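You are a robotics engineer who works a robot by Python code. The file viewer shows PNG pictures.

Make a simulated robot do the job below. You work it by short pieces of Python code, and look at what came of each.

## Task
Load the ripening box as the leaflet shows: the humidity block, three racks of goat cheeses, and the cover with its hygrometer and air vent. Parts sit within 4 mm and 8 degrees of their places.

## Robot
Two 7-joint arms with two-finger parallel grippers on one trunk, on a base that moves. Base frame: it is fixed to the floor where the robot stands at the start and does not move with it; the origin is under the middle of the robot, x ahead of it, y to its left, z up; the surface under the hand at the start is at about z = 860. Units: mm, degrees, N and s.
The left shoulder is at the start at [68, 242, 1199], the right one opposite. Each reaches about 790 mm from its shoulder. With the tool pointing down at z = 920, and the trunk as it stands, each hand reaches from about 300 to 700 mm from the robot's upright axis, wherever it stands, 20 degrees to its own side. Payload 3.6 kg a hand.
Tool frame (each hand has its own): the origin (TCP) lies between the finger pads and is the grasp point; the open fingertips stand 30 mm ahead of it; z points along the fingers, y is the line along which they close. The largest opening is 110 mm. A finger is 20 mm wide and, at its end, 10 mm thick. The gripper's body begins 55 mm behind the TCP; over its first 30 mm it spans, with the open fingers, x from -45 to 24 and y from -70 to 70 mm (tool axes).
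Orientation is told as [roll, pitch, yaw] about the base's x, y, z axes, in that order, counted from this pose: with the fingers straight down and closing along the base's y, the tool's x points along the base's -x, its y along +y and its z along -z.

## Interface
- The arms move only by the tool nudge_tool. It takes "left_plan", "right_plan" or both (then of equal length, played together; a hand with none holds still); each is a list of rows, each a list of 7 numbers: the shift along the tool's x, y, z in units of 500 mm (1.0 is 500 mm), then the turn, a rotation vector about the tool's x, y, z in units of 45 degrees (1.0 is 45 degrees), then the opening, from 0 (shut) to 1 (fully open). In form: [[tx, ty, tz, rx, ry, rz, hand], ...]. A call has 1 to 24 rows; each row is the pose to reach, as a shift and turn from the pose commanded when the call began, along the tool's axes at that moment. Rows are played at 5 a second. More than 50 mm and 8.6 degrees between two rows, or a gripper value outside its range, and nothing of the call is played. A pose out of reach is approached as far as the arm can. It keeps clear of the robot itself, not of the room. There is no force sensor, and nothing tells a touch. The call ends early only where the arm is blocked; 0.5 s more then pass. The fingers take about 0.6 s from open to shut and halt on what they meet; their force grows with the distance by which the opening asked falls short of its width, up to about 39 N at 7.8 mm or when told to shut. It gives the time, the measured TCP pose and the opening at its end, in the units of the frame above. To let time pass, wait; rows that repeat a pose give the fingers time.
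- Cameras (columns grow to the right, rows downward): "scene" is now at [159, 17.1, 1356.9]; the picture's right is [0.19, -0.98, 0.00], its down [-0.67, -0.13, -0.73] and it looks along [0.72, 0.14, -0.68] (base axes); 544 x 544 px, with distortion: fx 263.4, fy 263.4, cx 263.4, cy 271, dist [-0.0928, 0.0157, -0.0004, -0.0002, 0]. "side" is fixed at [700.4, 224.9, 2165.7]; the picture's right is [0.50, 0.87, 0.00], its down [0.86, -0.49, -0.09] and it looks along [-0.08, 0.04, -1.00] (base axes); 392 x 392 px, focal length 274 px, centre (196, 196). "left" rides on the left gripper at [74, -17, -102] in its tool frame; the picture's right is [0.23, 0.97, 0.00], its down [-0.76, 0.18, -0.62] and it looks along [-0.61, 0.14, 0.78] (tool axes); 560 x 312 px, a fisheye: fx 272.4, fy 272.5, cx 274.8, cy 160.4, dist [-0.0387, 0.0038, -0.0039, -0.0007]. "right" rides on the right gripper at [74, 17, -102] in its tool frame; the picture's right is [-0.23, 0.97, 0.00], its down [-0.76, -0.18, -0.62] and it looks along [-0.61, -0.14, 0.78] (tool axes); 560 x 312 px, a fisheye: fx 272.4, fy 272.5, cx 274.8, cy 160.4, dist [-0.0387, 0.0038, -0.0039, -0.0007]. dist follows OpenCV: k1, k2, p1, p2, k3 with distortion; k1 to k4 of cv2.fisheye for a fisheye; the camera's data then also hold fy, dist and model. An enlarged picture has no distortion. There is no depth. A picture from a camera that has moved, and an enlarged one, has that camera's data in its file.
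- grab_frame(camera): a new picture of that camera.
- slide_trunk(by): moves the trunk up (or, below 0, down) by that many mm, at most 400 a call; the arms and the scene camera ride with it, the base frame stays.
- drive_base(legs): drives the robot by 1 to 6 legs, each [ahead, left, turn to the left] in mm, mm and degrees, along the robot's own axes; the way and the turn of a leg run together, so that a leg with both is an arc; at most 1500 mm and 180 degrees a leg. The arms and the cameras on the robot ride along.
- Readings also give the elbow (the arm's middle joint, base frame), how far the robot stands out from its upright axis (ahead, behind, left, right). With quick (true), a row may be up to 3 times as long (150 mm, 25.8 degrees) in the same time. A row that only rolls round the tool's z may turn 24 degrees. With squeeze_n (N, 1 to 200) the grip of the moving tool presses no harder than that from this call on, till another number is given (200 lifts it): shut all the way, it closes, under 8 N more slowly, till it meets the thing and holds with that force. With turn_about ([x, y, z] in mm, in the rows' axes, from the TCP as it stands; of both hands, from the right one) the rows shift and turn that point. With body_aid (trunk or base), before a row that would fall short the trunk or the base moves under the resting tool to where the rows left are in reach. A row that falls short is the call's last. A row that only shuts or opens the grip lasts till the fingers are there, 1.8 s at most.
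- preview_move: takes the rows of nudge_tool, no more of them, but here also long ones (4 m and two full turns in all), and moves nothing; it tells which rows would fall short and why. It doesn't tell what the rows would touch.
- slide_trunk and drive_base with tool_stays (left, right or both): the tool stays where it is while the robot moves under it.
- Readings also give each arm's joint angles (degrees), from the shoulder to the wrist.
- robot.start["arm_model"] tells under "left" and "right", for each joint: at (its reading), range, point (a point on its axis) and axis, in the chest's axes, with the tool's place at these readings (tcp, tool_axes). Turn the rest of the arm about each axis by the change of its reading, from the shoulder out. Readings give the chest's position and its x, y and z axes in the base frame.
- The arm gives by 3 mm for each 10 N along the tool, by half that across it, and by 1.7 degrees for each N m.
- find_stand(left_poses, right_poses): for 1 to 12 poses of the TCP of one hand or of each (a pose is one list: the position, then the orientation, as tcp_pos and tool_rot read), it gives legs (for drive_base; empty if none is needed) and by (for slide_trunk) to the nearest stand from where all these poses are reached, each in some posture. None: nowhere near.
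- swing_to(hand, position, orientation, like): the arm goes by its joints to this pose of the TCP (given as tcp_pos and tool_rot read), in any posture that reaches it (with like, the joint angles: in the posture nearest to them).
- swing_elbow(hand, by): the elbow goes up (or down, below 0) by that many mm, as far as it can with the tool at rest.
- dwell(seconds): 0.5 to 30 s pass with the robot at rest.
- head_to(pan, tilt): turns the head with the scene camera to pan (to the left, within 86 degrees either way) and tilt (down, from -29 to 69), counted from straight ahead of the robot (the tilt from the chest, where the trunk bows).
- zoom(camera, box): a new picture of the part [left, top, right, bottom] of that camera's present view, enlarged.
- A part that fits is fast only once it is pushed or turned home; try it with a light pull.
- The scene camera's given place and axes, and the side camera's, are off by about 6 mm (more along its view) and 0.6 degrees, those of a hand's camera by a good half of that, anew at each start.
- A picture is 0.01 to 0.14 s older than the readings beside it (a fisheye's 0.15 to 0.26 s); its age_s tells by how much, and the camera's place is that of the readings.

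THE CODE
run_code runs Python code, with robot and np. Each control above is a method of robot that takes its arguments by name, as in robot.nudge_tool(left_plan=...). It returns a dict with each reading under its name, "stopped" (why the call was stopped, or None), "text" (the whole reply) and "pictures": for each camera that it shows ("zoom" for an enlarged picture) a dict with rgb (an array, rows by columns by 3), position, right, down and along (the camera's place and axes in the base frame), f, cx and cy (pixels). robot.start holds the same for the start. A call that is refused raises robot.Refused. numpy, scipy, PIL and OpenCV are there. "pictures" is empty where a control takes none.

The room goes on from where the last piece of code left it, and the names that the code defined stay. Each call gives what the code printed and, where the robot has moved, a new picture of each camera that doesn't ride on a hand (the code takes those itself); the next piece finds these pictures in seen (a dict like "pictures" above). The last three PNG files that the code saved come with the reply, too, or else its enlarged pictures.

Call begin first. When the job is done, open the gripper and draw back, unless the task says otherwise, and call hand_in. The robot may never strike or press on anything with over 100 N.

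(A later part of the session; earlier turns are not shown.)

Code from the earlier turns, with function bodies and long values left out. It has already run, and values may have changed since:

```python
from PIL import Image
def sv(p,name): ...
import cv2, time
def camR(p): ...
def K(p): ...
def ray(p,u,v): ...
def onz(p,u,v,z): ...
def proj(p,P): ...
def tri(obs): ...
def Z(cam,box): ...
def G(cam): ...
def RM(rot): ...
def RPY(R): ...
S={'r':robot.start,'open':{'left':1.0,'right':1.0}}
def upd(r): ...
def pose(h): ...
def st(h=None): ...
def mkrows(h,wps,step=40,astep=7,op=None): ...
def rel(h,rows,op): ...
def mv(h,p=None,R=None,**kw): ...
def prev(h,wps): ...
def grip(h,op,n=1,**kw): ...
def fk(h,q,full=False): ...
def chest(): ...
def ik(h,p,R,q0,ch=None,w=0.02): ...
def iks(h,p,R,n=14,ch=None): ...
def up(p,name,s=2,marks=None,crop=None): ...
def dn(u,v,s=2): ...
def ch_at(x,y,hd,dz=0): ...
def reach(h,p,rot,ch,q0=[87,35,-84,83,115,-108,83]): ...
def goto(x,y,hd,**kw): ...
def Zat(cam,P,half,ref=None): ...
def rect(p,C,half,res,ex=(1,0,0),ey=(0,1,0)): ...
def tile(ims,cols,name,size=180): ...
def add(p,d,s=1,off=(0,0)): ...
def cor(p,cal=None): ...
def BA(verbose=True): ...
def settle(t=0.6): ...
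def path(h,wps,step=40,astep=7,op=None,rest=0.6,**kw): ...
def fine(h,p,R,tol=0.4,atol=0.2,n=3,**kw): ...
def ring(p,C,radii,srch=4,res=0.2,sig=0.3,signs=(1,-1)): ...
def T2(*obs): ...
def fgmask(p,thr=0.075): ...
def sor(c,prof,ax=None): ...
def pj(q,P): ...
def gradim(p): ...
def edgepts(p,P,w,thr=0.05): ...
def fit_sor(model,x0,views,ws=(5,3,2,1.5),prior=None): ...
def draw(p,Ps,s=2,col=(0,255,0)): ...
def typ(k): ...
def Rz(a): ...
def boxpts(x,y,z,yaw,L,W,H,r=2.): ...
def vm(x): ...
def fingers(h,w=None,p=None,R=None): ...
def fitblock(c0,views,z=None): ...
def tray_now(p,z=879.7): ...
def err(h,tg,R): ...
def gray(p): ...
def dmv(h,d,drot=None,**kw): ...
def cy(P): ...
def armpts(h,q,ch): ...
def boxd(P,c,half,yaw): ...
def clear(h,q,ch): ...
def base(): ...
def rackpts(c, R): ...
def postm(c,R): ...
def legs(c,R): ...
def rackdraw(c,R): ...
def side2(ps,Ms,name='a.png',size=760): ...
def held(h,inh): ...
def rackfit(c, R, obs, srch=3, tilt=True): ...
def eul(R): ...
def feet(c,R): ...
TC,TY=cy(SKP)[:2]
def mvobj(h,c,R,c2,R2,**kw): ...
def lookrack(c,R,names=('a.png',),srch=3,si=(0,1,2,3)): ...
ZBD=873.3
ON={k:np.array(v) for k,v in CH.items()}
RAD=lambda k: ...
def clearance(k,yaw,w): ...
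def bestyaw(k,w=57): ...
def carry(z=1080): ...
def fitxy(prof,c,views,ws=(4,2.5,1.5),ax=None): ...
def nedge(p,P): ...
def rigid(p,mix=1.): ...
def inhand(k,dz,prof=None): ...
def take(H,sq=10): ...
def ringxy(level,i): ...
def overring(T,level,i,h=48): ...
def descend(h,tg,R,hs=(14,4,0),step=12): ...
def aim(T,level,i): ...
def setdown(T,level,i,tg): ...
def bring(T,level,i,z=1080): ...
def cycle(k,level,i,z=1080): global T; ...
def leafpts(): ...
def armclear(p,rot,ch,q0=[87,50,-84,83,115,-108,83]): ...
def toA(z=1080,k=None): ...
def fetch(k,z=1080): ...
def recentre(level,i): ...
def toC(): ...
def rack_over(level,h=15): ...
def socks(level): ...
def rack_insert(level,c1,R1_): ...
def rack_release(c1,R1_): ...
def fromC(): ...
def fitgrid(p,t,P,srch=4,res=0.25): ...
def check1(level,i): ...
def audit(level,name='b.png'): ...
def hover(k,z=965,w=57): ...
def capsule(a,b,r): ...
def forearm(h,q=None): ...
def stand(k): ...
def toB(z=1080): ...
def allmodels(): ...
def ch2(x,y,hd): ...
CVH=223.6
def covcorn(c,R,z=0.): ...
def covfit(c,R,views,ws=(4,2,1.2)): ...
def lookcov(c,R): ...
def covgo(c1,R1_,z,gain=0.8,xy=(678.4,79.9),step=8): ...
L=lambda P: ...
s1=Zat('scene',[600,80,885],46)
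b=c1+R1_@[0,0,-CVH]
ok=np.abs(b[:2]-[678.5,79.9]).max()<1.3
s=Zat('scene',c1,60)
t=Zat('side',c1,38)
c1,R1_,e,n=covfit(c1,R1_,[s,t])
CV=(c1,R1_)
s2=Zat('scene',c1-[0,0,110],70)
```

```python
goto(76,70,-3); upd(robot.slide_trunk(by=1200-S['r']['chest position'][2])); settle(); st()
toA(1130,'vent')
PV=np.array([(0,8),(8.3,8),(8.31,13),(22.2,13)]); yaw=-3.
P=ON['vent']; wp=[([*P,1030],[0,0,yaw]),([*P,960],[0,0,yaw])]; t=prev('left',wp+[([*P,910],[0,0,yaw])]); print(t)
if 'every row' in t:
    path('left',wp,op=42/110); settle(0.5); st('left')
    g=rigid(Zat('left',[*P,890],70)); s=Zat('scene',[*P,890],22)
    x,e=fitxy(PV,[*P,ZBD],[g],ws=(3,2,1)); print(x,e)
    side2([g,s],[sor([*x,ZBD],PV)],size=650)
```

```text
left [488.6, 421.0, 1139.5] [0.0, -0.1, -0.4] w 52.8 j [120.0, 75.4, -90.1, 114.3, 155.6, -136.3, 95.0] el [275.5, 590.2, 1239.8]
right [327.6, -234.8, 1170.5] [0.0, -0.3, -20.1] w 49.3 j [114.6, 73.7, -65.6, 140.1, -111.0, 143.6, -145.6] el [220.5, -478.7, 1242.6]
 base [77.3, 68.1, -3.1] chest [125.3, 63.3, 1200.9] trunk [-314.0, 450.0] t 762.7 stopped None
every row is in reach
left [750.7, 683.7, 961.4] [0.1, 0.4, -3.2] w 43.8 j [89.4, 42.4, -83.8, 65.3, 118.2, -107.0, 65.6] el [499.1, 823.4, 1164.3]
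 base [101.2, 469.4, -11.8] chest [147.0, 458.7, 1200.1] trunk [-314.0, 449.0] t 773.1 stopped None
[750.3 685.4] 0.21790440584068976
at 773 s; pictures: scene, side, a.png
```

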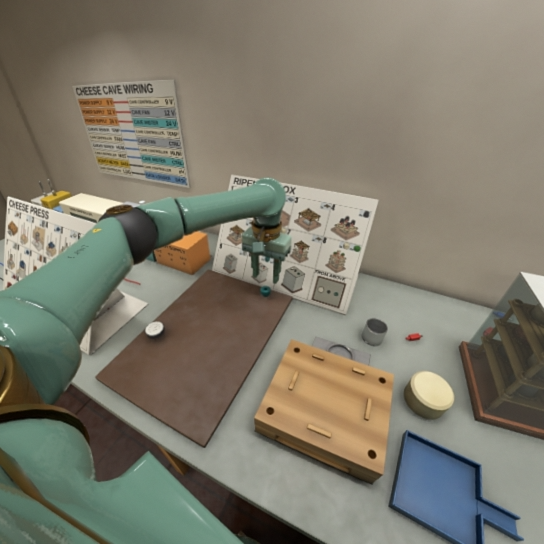

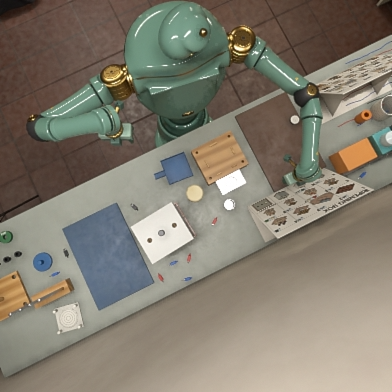

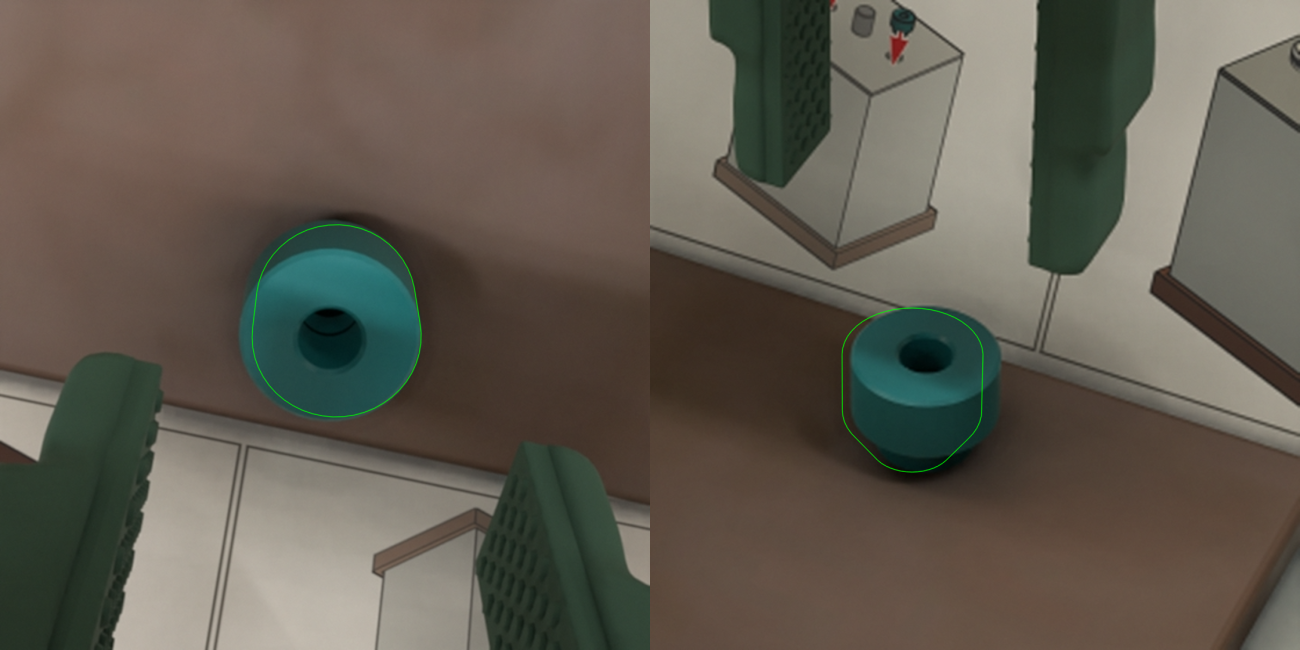

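```python
PV=np.array([(0,8.5),(8.3,8.5),(8.31,13.9),(22.4,13.9)])
x,e=fitxy(PV,[*P,ZBD],[g],ws=(3,2,1)); print(x,e)
a,B=pose('left'); mv('left',[x[0],x[1]-0.5,930],[0,0,yaw],step=12)
g=rigid(Zat('left',[*P,890],70)); x,e=fitxy(PV,[*x,ZBD],[g],ws=(2,1)); print(x,e,pose('left')[0])
mv('left',[x[0],x[1]-0.5,912.5],[0,0,yaw],step=6); st('left')
grip('left',0.,squeeze_n=7); settle(1); a,B=pose('left'); print('w',S['r']['left_width'],a); vz=a[2]-ZBD
grip('left',0.,squeeze_n=14); settle(0.5); print('w',S['r']['left_width'])
dmv('left',[-10,0,90],step=15); st('left')
mv('left',[600,520,1190],[0,0,-10]); upd(robot.head_to(pan=18,tilt=18)); settle()
a,B=pose('left'); c=a-[0,0,vz]
g=rigid(Zat('left',c+[0,0,10],60)); s=Zat('scene',c+[0,0,12],22); side2([g,s],[sor(c,PV)],size=650); print(vz)
```

```text
[750.3 684.4] 0.12123278553297637
[751.3 685.7] 0.11488434773737408 [750.7 684.8 929.9]
left [751.6, 683.4, 912.7] [-0.1, -0.1, -2.8] w 42.3 j [83.9, 41.3, -83.1, 62.9, 112.6, -99.9, 61.5] el [494.4, 818.5, 1142.5]
 base [101.2, 469.4, -11.8] chest [147.0, 458.7, 1200.1] trunk [-314.0, 449.0] t 777.2 stopped None
w 27.2 [751.7 683.1 912.8]
w 27.1
left [741.2, 683.6, 1001.4] [-0.1, 0.1, -2.9] w 27.1 j [93.2, 44.9, -83.2, 70.3, 122.7, -112.6, 71.2] el [494.3, 831.8, 1181.8]
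 base [101.2, 469.4, -11.8] chest [147.1, 458.7, 1200.1] trunk [-314.0, 449.0] t 783.4 stopped None
39.5
at 788 s; pictures: scene, side, a.png
```

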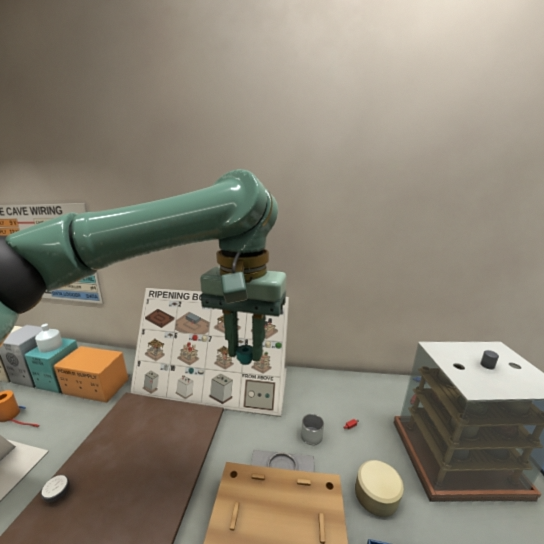

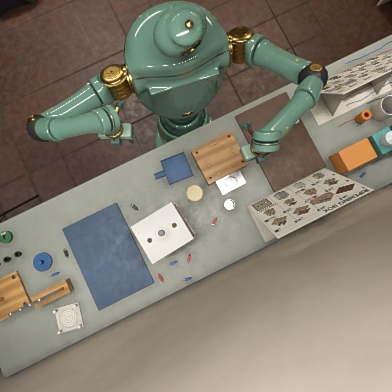

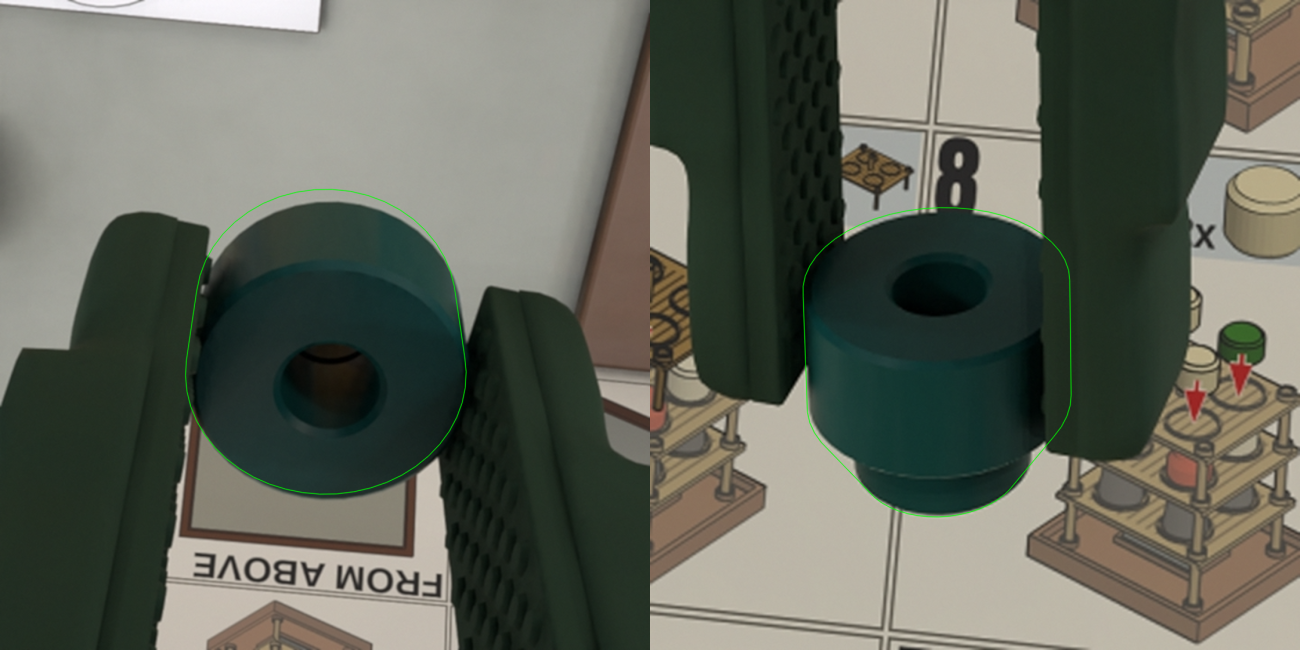

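```python
def toD():
    b=base(); mv('left',carry(1140)+Rz(b[2])@[30,0,0],[0,0,b[2]+3],rest=0)
    upd(robot.slide_trunk(by=1300-S['r']['chest position'][2]))
    if b[2]<-6: upd(robot.drive_base(legs=[[0,0,float(-3-b[2])]]))
    goto(86,-50,-3); upd(robot.head_to(pan=10,tilt=30)); settle()
toD(); st()
HV=CV[0]+CV[1]@[0,-56,0]; HH=CV[0]+CV[1]@[0,56,0]
wp=[(HV+[-20,10,vz+80],[0,0,TY]),(HV+[0,0,vz+45],[0,0,TY])]; t=prev('left',wp+[(HV+[0,0,vz-9],[0,0,TY])]); print(t)
if 'every row' in t:
    path('left',wp,step=25); st('left')
    a,B=pose('left'); c=a-[0,0,vz]
    g=rigid(Zat('left',(c+HV)/2,62)); s=Zat('scene',(c+HV)/2+[0,0,10],26)
    side2([g,s],[sor(c,PV),sor(HV,[(0,10),(.01,10)])],size=760)
```

```text
left [561.9, 147.3, 1239.3] [-0.1, -0.3, 0.1] w 27.1 j [121.7, 41.6, -104.7, 95.6, 147.6, -112.6, 91.9] el [373.0, 365.5, 1407.6]
right [333.8, -346.6, 1270.3] [0.1, -0.2, -20.1] w 49.3 j [111.3, 71.6, -69.2, 135.9, -114.6, 143.4, -148.3] el [211.1, -582.9, 1343.9]
 base [83.3, -44.0, -2.8] chest [104.9, -47.8, 1297.1] trunk [-411.0, 352.0] t 797.3 stopped None
every row is in reach
left [680.8, 24.5, 1182.6] [0.0, 0.1, 1.7] w 27.1 j [106.6, 7.6, -102.3, 46.3, 142.6, -111.4, 78.5] el [442.1, 189.3, 1358.8]
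 base [83.3, -44.0, -2.8] chest [105.0, -47.8, 1297.1] trunk [-411.0, 352.0] t 800.3 stopped None
at 800 s; pictures: scene, side, a.png
```

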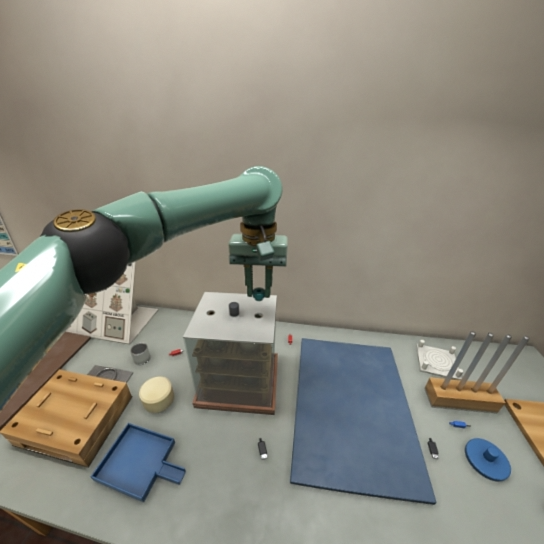

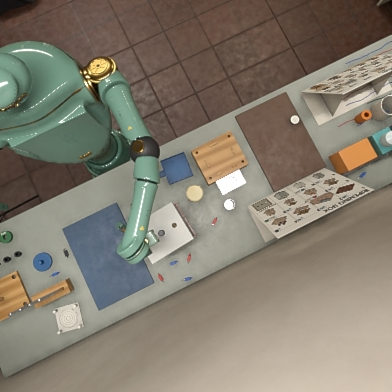

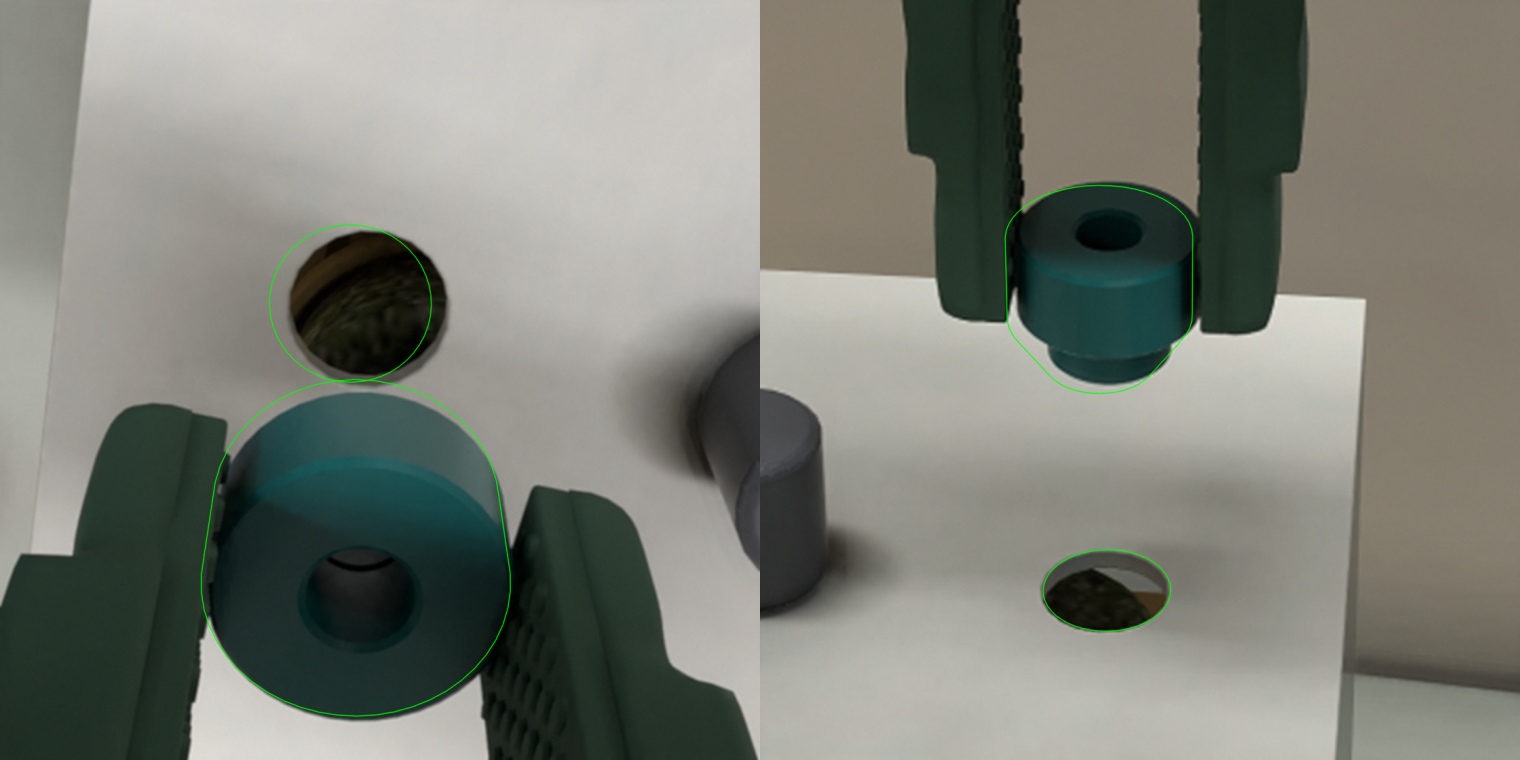

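```python
def pk(p,u,v,size=760,off=0): return (cor(p),*dn(u-off,v,size/p['rgb'].shape[0]))
V,e1=tri([pk(g,359.5,599.5),pk(s,1110,230.5,off=760)]); Hh,e2=tri([pk(g,370.5,308.5),pk(s,1106,591,off=760)])
with np.printoptions(precision=2):
    print(V,e1,Hh,e2,'delta',Hh-V, 'tcp',pose('left')[0])
    Xh=[ring(cor(p),Hh,(10.,),srch=3,res=0.1,signs=(1,))[1] for p in (g,s)]; H2=tri([(cor(g),*Xh[0]),(cor(s),*Xh[1])])[0]; print(H2)
    print('z of hole',Hh[2],'stem bottom',[onz(pk(s,1110,385,off=760)[0],*pk(s,1110,385,off=760)[1:],z)[0]-V[0] for z in (V[2]-21,V[2]-22,V[2]-23)])
    print('head bottom',[onz(pk(s,1110,358,off=760)[0],*pk(s,1110,358,off=760)[1:],z)[0]-V[0] for z in (V[2]-13,V[2]-14,V[2]-15)])
```

```text
[ 680.75   23.82 1166.79] [1.1, 1.1] [ 680.93   25.12 1098.66] [1.3, 1.3] delta [  0.19   1.3  -68.13] tcp [ 680.8   24.5 1182.6]
[ 681.46   25.21 1098.42]
z of hole 1098.6589798810376 stem bottom [np.float64(-9.863068621417483), np.float64(-8.501205041937965), np.float64(-7.139341462458333)]
head bottom [np.float64(-14.13549410325345), np.float64(-12.75346347477705), np.float64(-11.371432846300536)]
at 800 s; pictures: none, as the robot has not moved
```

```python
PV=np.array([(0,9),(8.5,9),(8.51,13.9),(21.2,13.9),(21.7,13.3)])
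r=dmv('left',[0.4,1.1,-43.5],step=10); settle(0.5); st('left')
s=Zat('scene',HV+[0,0,8],14); g2=rigid(Zat('left',HV+[0,25,10],110))
Hs=onz(cor(s),*pj(cor(s),HV)[0],HV[2])
up(s,'a.png',2)
```

```text
left [681.3, 24.7, 1140.1] [0.0, 0.1, 1.7] w 27.1 j [102.5, 9.0, -102.5, 49.0, 137.3, -105.9, 77.1] el [447.8, 197.5, 1333.7]
 base [83.3, -44.0, -2.8] chest [105.0, -47.8, 1297.1] trunk [-411.0, 352.0] t 803.0 stopped None
at 803 s; pictures: scene, side, a.png
```

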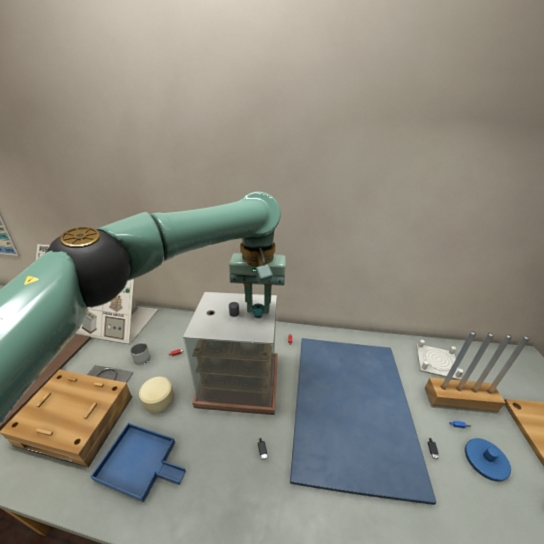

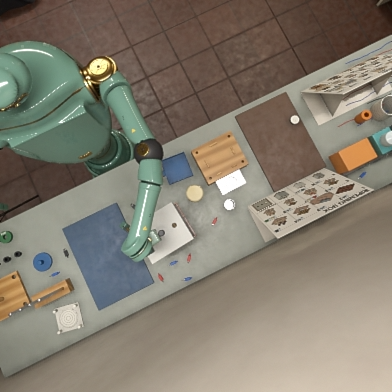

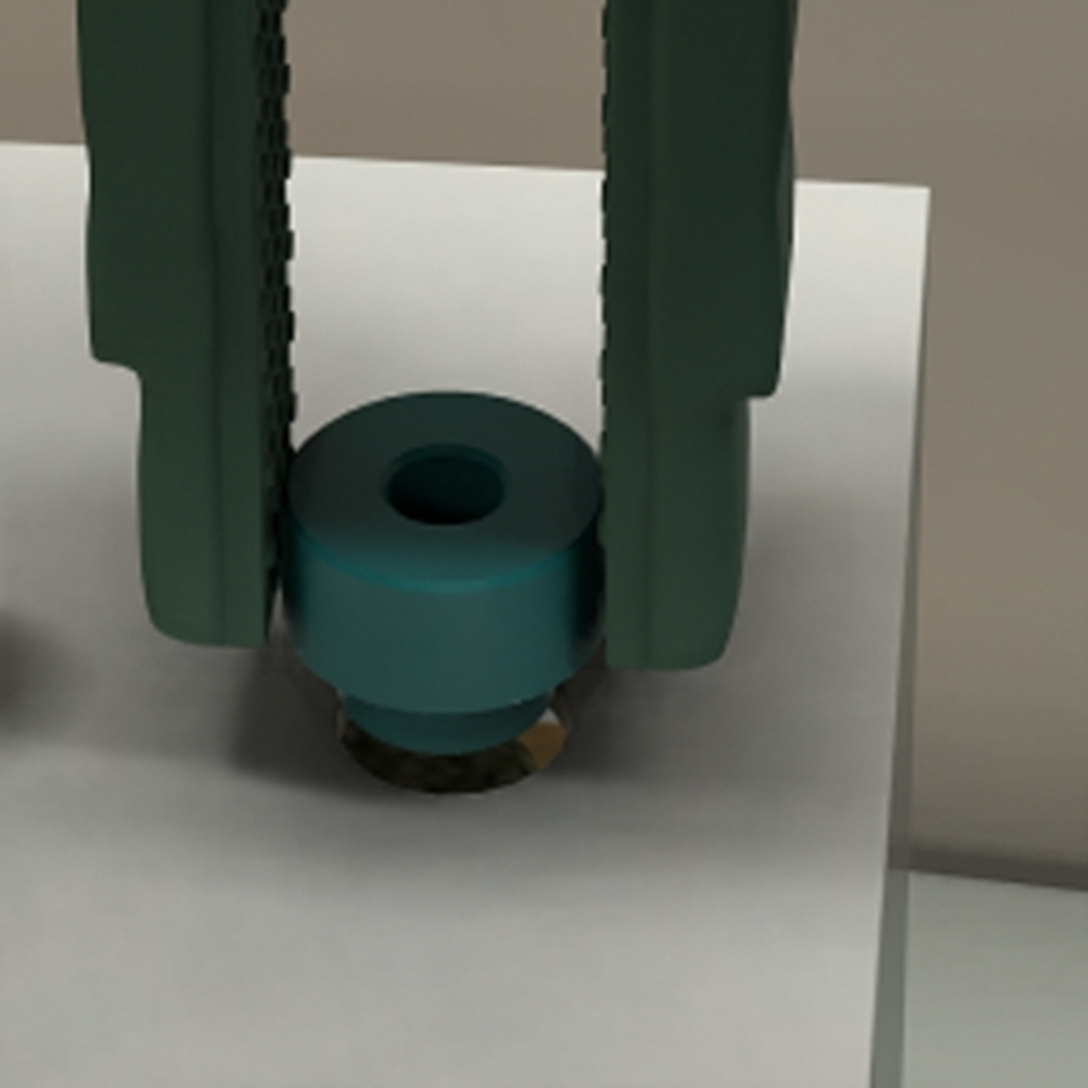

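```python
def vtop(p):
    a=pose('left')[0]; P=np.r_[HV[:2],a[2]-16]
    return ring(cor(p),P,(5.3,),srch=3,res=0.1,signs=(1,))[1]
r=dmv('left',[0,-0.8,-2.2],step=2); settle(0.5); st('left')
s2=Zat('scene',HV+[0,0,8],14); tile([s['rgb'],s2['rgb']],2,'a.png',760)
```

```text
left [681.9, 23.7, 1137.9] [0.0, 0.1, 1.7] w 27.1 j [102.2, 8.7, -102.5, 48.8, 137.0, -105.6, 77.1] el [448.5, 193.8, 1336.3]
 base [83.3, -44.0, -2.8] chest [105.0, -47.8, 1297.1] trunk [-411.0, 352.0] t 804.9 stopped None
at 805 s; pictures: scene, side, a.png
```

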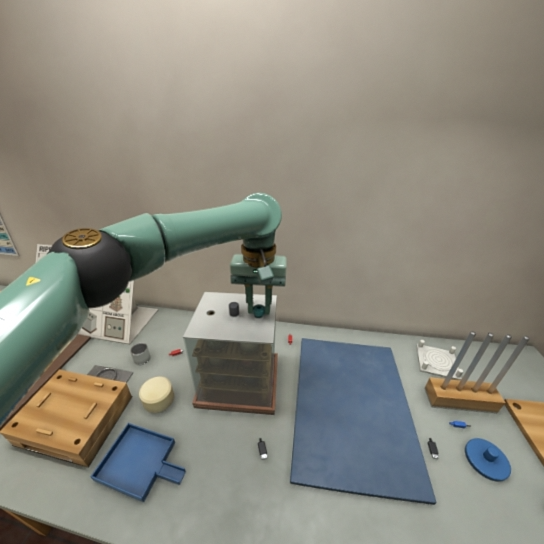

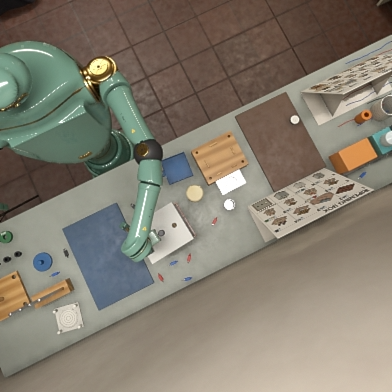

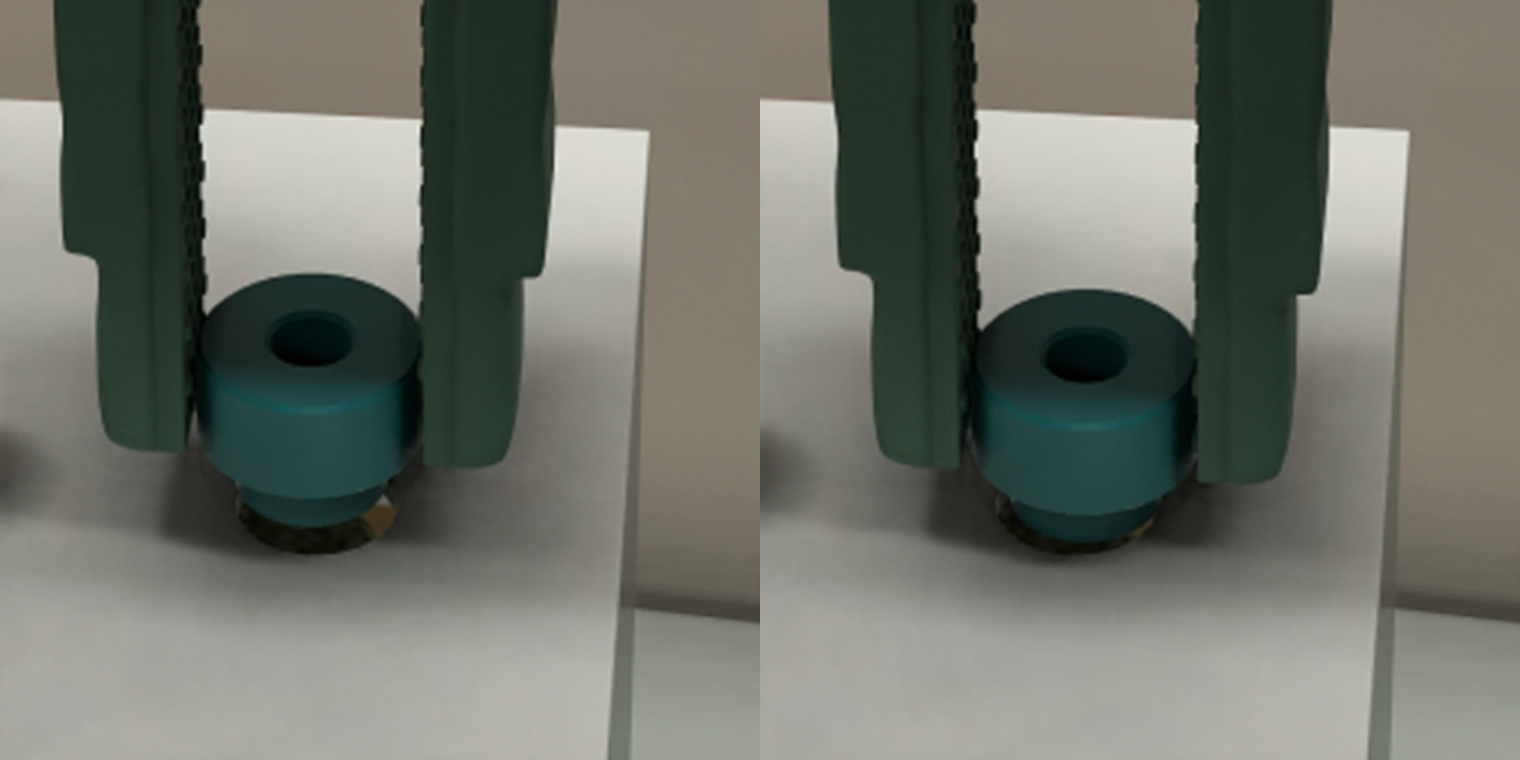

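```python
def track(p,ref,box):
    l,t,r_,b=box; m=cv2.matchTemplate(p['rgb'].astype(np.float32),ref['rgb'][t:b,l:r_].astype(np.float32),cv2.TM_SQDIFF_NORMED)
    j,i=np.unravel_index(m.argmin(),m.shape); sub=lambda a,b,c:0.5*(a-c)/(a-2*b+c)
    return np.array([i+sub(*m[j,i-1:i+2])-l+ref['cx']-p['cx'],j+sub(*m[j-1:j+2,i])-t+ref['cy']-p['cy']])
bx_=(150,195,318,330); mmpx=0.172
print('check',track(s,s2,bx_)*mmpx)
def vlook():
    global sv_
    sv_=Zat('scene',HV+[0,0,8],14); d=track(sv_,s2,bx_)*mmpx; return d[0]+0.9,d[1]/0.8
for i in range(5):
    e,dz=vlook(); print('right of hole',round(e,2),'lowered',round(dz,2))
    if abs(e)<0.35: break
    dmv('left',[0,e*0.7,0]); settle(0.5)
if abs(e)<0.35:
    dmv('left',[0,0,-3],step=1.5); settle(0.5); print(vlook()); st('left')
tile([s2['rgb'],sv_['rgb']],2,'a.png',600)
```

```text
check [-1.8 -1.9]
right of hole 0.9 lowered -0.0
right of hole 0.37 lowered 0.12
right of hole -0.41 lowered -0.68
right of hole -0.39 lowered -0.66
right of hole 0.22 lowered -0.54
(np.float64(0.8238316054344177), np.float64(0.5734720791876315))
left [682.9, 23.9, 1137.7] [-0.1, 0.0, 1.7] w 27.1 j [102.0, 8.7, -102.4, 48.7, 136.8, -105.5, 76.9] el [448.8, 195.3, 1333.2]
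 base [83.3, -44.0, -2.8] chest [103.5, -47.5, 1297.8] trunk [-411.0, 352.0] t 813.0 stopped None
at 813 s; pictures: scene, side, a.png
```

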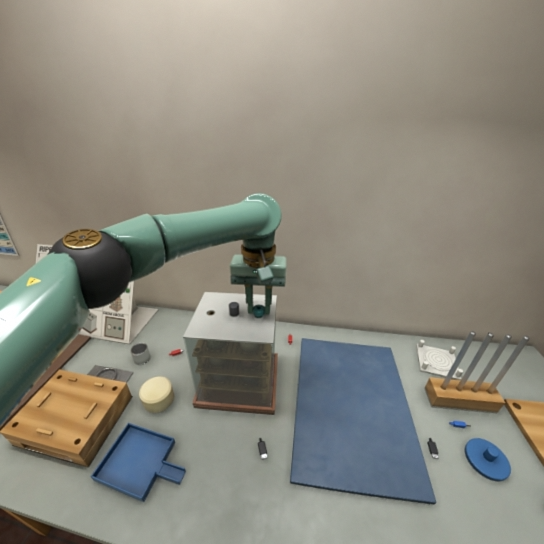

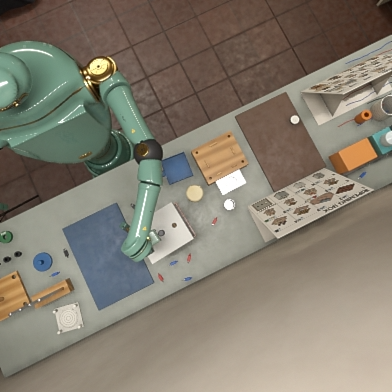

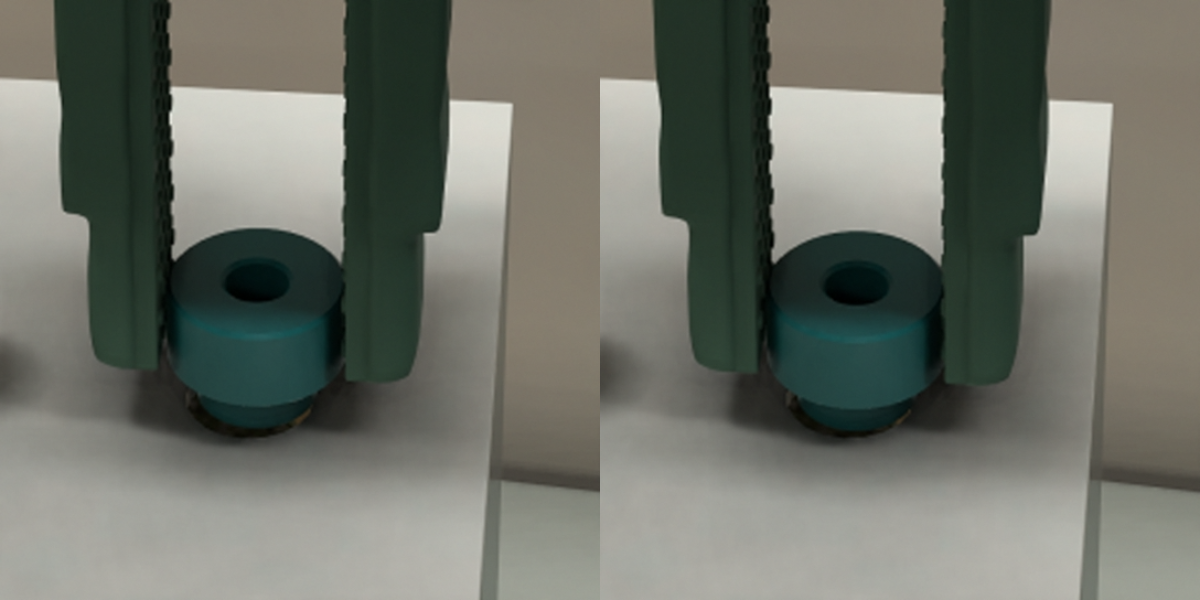

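```python
dmv('left',[-0.4,0.8,0.6]); settle(0.5); print(vlook()); st('left')
up(sv_,'a.png',1.5)
```

```text
(np.float64(0.44662072658538826), np.float64(0.4333766548242419))
left [683.0, 24.2, 1137.8] [-0.1, 0.0, 1.7] w 27.1 j [102.0, 8.8, -102.3, 48.7, 136.8, -105.5, 76.9] el [450.1, 196.0, 1335.3]
 base [83.3, -44.0, -2.8] chest [103.7, -47.7, 1297.8] trunk [-411.0, 352.0] t 814.5 stopped None
at 815 s; pictures: scene, side, a.png
```

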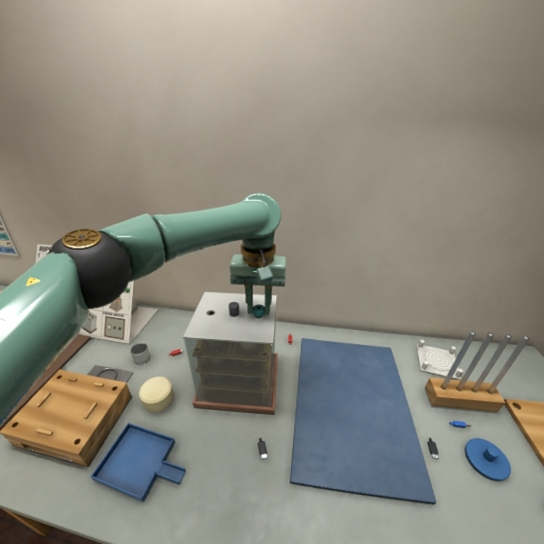

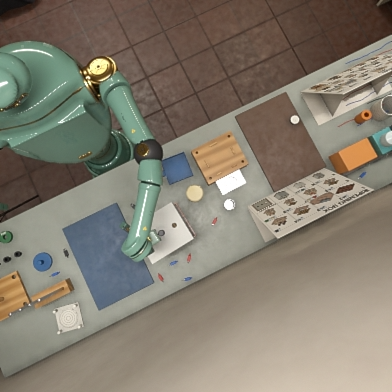

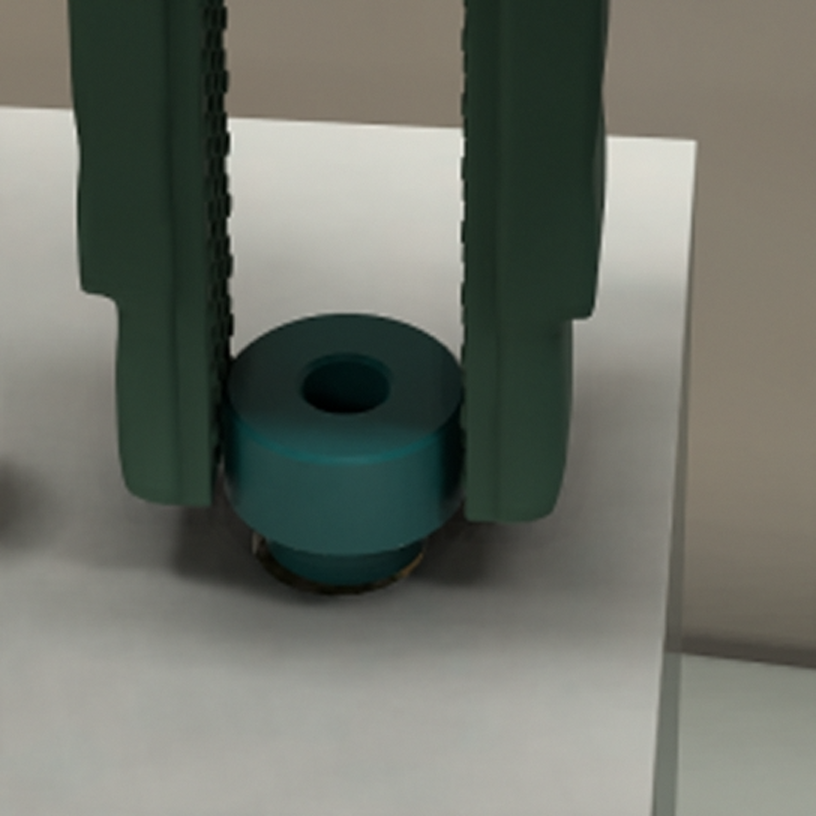

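```python
a,B=pose('left')
path('left',[(a+[-0.9,0.4,0.3],B),(a+[-0.9,0.4,0.3],B),(a+[-0.9,0.4,-1.2],B)]); settle(0.5); print(vlook()); st('left')
up(sv_,'a.png',1.5)
```

```text
(np.float64(-0.17529812300205216), np.float64(3.3319029812514778))
left [681.2, 24.6, 1135.5] [0.0, 0.1, 1.7] w 27.1 j [102.0, 9.1, -102.5, 49.5, 136.5, -105.2, 77.2] el [447.0, 197.4, 1336.2]
 base [83.3, -44.0, -2.8] chest [104.8, -47.7, 1297.6] trunk [-411.0, 352.0] t 816.4 stopped None
at 816 s; pictures: scene, side, a.png
```

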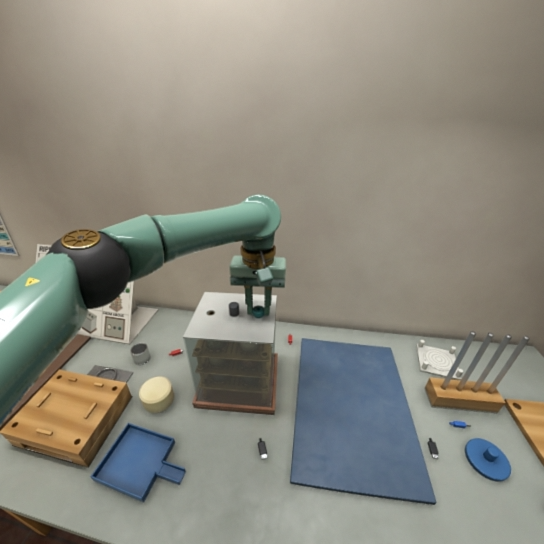

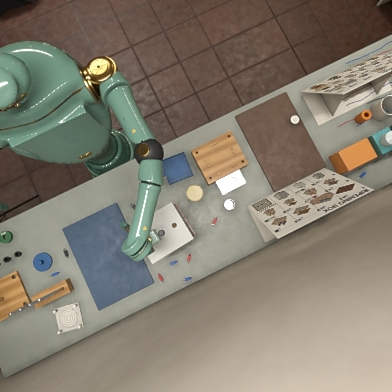

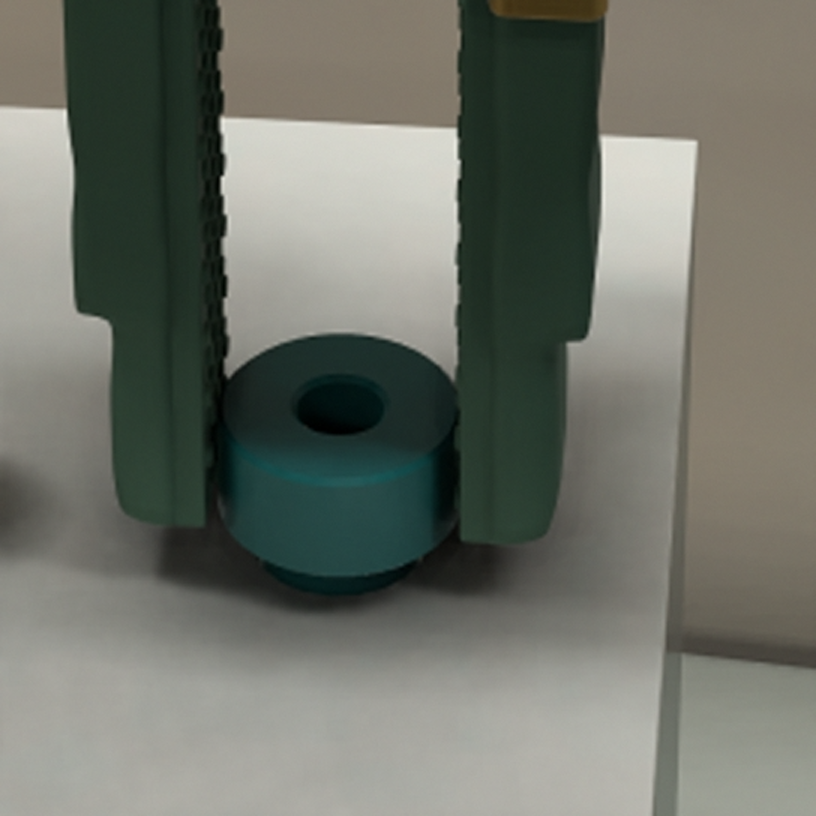

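```python
z0=vlook()[1]
for dz in (3,2.5,1.2,1.0):
    dmv('left',[0,0,-dz],step=1.5); settle(0.5); e,z1=vlook(); print('asked',dz,'went',round(z1-z0,2),'total',round(z1,2),round(e,2),pose('left')[0])
    if z1-z0<dz*0.45: break
    z0=z1
up(sv_,'a.png',1.5)
```

```text
asked 3 went 3.94 total 7.27 -0.45 [ 680.6   25.2 1130.7]
asked 2.5 went 1.09 total 8.37 -0.54 [ 681.4   25.2 1129.2]
at 820 s; pictures: scene, side, a.png
```

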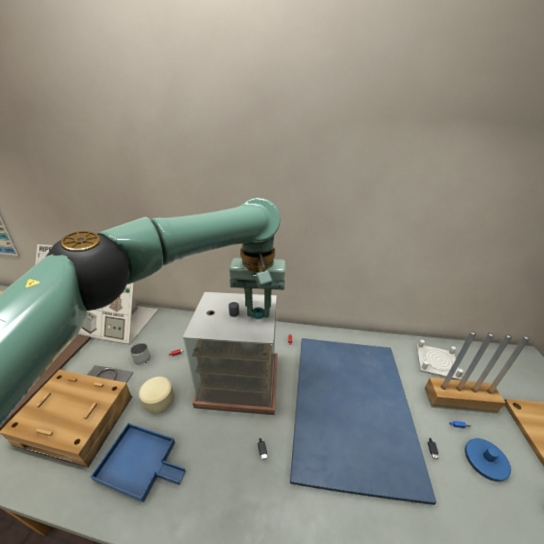

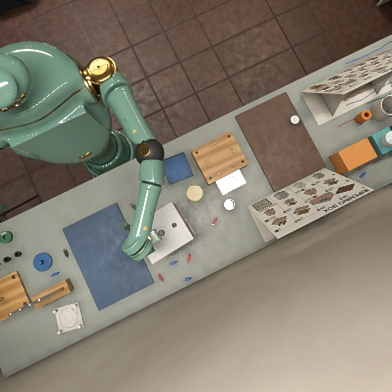

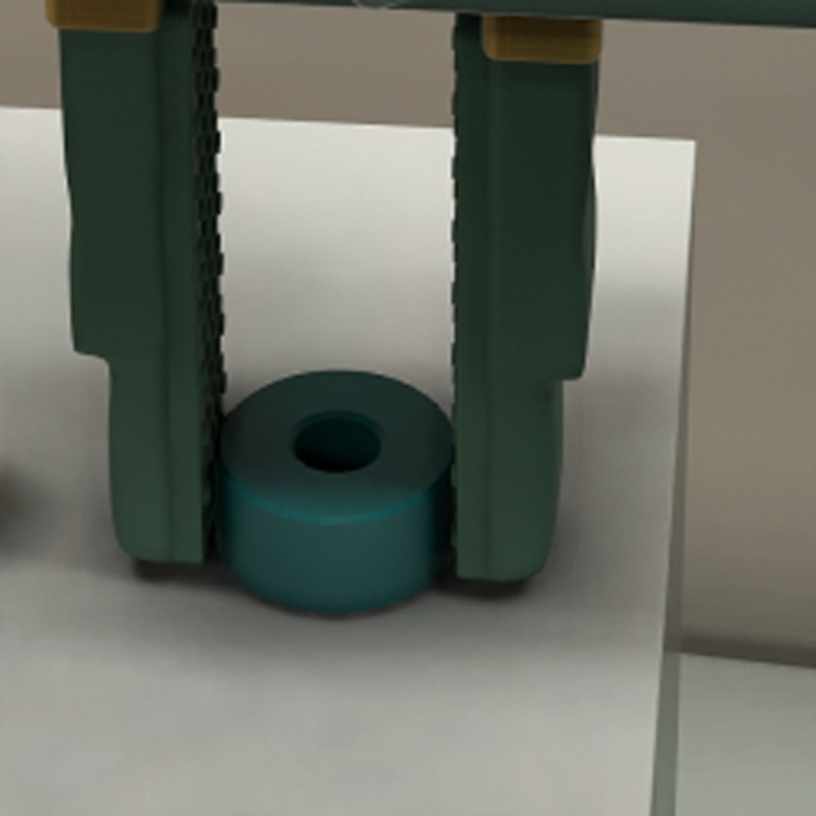

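```python
grip('left',42/110,n=2); settle(1.0); print(S['r']['left_width'])
if S['r']['left_width']>36:
    dmv('left',[0,0,70],step=12); sA=Zat('scene',HV+[0,20,8],26)
    b=base(); mv('left',carry(1240)+Rz(b[2])@[20,0,0],[0,0,0])
    goto(88,350,-3); upd(robot.slide_trunk(by=1200-S['r']['chest position'][2])); upd(robot.head_to(pan=40,tilt=38)); settle(); st()
    P=ON['hygro']; yaw=55.; wp=[([*P,1030],[0,0,yaw]),([*P,960],[0,0,yaw])]; t=prev('left',wp+[([*P,910],[0,0,yaw])]); print(t)
    if 'every row' in t:
        path('left',wp,op=55/110); settle(0.5); st('left')
        PH=np.array([(0,9),(8.3,9),(8.31,20),(23,20)])
        g=rigid(Zat('left',[*P,890],70)); s=Zat('scene',[*P,890],22)
        x,e=fitxy(PH,[*P,ZBD],[g],ws=(3,2,1)); print(x,e)
        tile([sA['rgb'],draw(g,[sor([*x,ZBD],PH)],1),draw(s,[sor([*x,ZBD],PH)],1)],3,'a.png',520)
```

```text
42.4
left [559.9, 544.2, 1144.8] [-0.2, 0.4, 0.4] w 42.4 j [131.5, 44.8, -109.0, 103.8, 149.7, -109.6, 93.8] el [383.1, 774.6, 1323.2]
right [340.8, 47.3, 1174.0] [0.0, -0.4, -20.0] w 49.3 j [114.8, 73.1, -64.4, 139.4, -111.5, 145.4, -146.5] el [234.8, -194.3, 1243.2]
 base [83.9, 349.1, -3.1] chest [136.7, 345.3, 1198.6] trunk [-313.0, 450.0] t 833.1 stopped None
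every row is in reach
left [520.5, 871.0, 960.3] [-0.2, 0.1, 55.0] w 55.6 j [119.0, 85.8, -121.1, 93.1, 120.2, -95.8, 93.9] el [236.6, 893.0, 1199.3]
 base [83.9, 349.1, -3.1] chest [136.7, 345.4, 1198.6] trunk [-313.0, 450.0] t 836.9 stopped None
[520.5 873.6] 0.30002325011335407
at 837 s; pictures: scene, side, a.png
```

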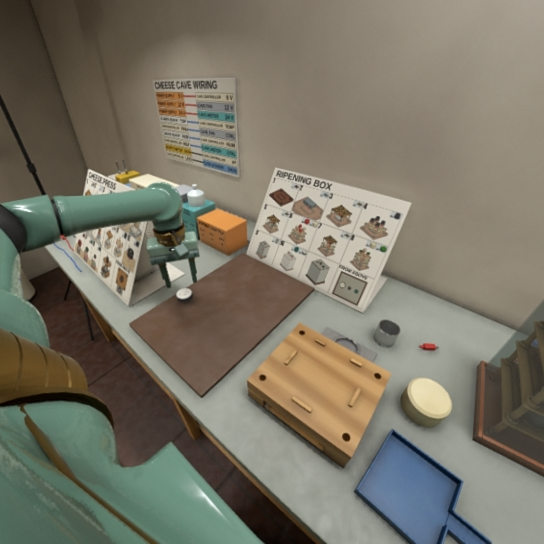

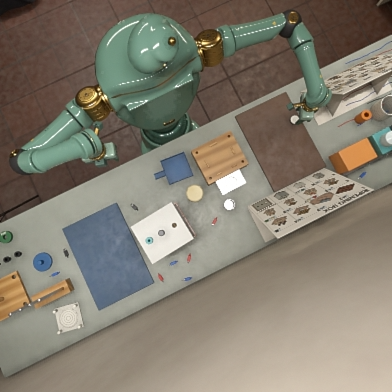

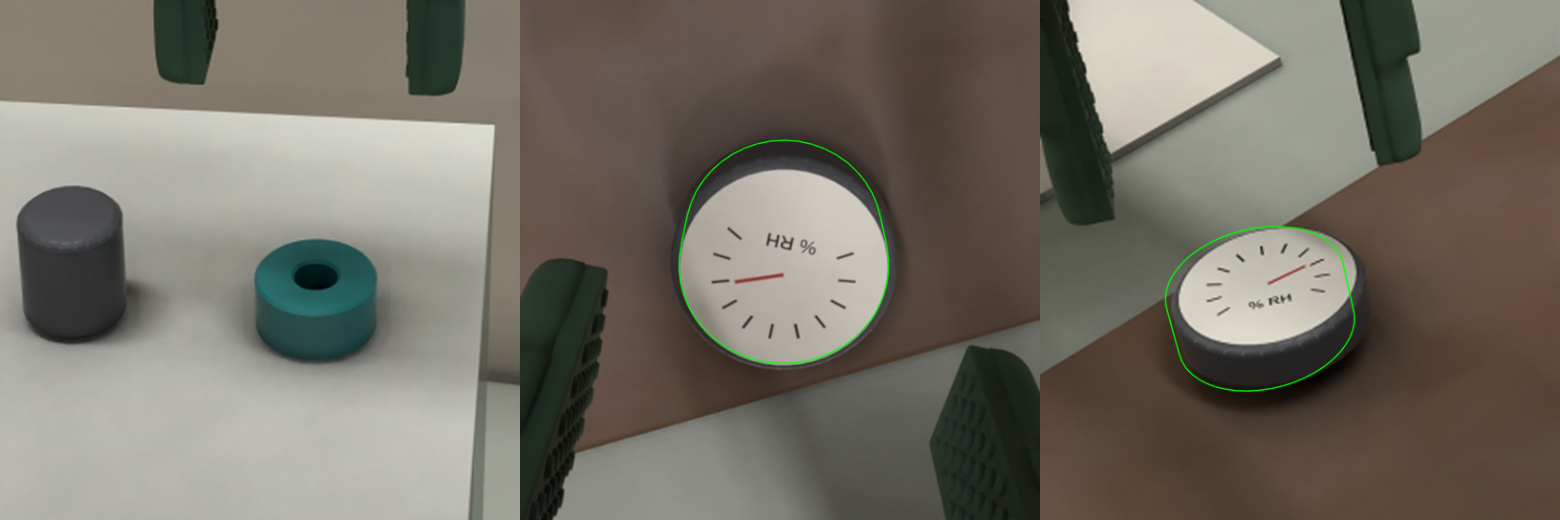

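```python
q=cor(g); k_=560/520
c0=onz(q,(783-520)*k_,274*k_,896.3); e1=onz(q,(727-520)*k_,227*k_,896.3); e2=onz(q,(855-520)*k_,253*k_,896.3)
d=(e1+e2)/2-c0; hd=np.degrees(np.arctan2(d[1],d[0])); print(c0,'dial bottom heading',hd)
yaw=float((hd-180+180)%360-180); print('yaw',yaw)
X=ring(q,[*x,896.3],(19.9,),srch=3,res=0.1,signs=(-1,))[0]; print(X)
mv('left',[X[0],X[1],932],[0,0,yaw],step=12); 
g=rigid(Zat('left',[*P,890],75)); X=ring(cor(g),X,(19.9,),srch=4,res=0.1,signs=(-1,))[0]; print(X,pose('left')[0])
B=RM([0,0,yaw]); tg=np.r_[X[:2],912.5]-B@[0,0.5,0]
mv('left',tg,B,step=6); st('left')
grip('left',0.,squeeze_n=7); settle(1); a,B=pose('left'); print('w',S['r']['left_width'],a); hz=(a[2]+912.5)/2-ZBD
grip('left',0.,squeeze_n=14); settle(0.5); print('w',S['r']['left_width'])
dmv('left',[0,0,100],step=15); st('left')
path('left',[([540,700,1120],[0,0,20]),([560,520,1215],[0,0,-3])]); upd(robot.head_to(pan=26,tilt=14)); settle(); st('left')
a,B=pose('left'); c=a-[0,0,hz]; PH=np.array([(0,9),(8.3,9),(8.31,21.5),(21.5,21.5),(23,20)])
g=rigid(Zat('left',c+[0,0,10],70)); s=Zat('scene',c+[0,0,12],28); side2([g,s],[sor(c,PH)],size=650); print(hz)
```

```text
[520.7 874.1 896.3] dial bottom heading -125.20188437360005
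yaw 54.79811562639998
[520.7 874.  896.3]
[520.1 873.  896.3] [520.4 873.4 931.4]
left [522.5, 872.6, 912.2] [0.4, 0.1, 54.6] w 55.6 j [111.9, 83.2, -123.2, 90.3, 115.9, -84.5, 88.4] el [247.0, 890.5, 1195.8]
 base [83.9, 349.1, -3.1] chest [136.7, 345.4, 1198.6] trunk [-313.0, 450.0] t 840.3 stopped None
w 43.0 [520.8 872.9 913. ]
w 43.0
left [520.0, 873.7, 1011.5] [0.4, -0.3, 54.6] w 43.0 j [120.8, 86.5, -113.3, 93.7, 126.0, -109.1, 99.6] el [232.1, 889.5, 1203.7]
 base [83.9, 349.1, -3.1] chest [136.7, 345.5, 1198.6] trunk [-313.0, 450.0] t 846.2 stopped None
left [561.2, 519.3, 1217.0] [0.0, 0.0, -3.0] w 43.0 j [135.7, 38.5, -103.9, 94.9, 161.6, -121.3, 96.6] el [387.9, 746.2, 1350.6]
 base [83.9, 349.1, -3.1] chest [137.7, 346.2, 1199.1] trunk [-313.0, 450.0] t 851.6 stopped None
39.450000000000045
at 852 s; pictures: scene, side, a.png
```

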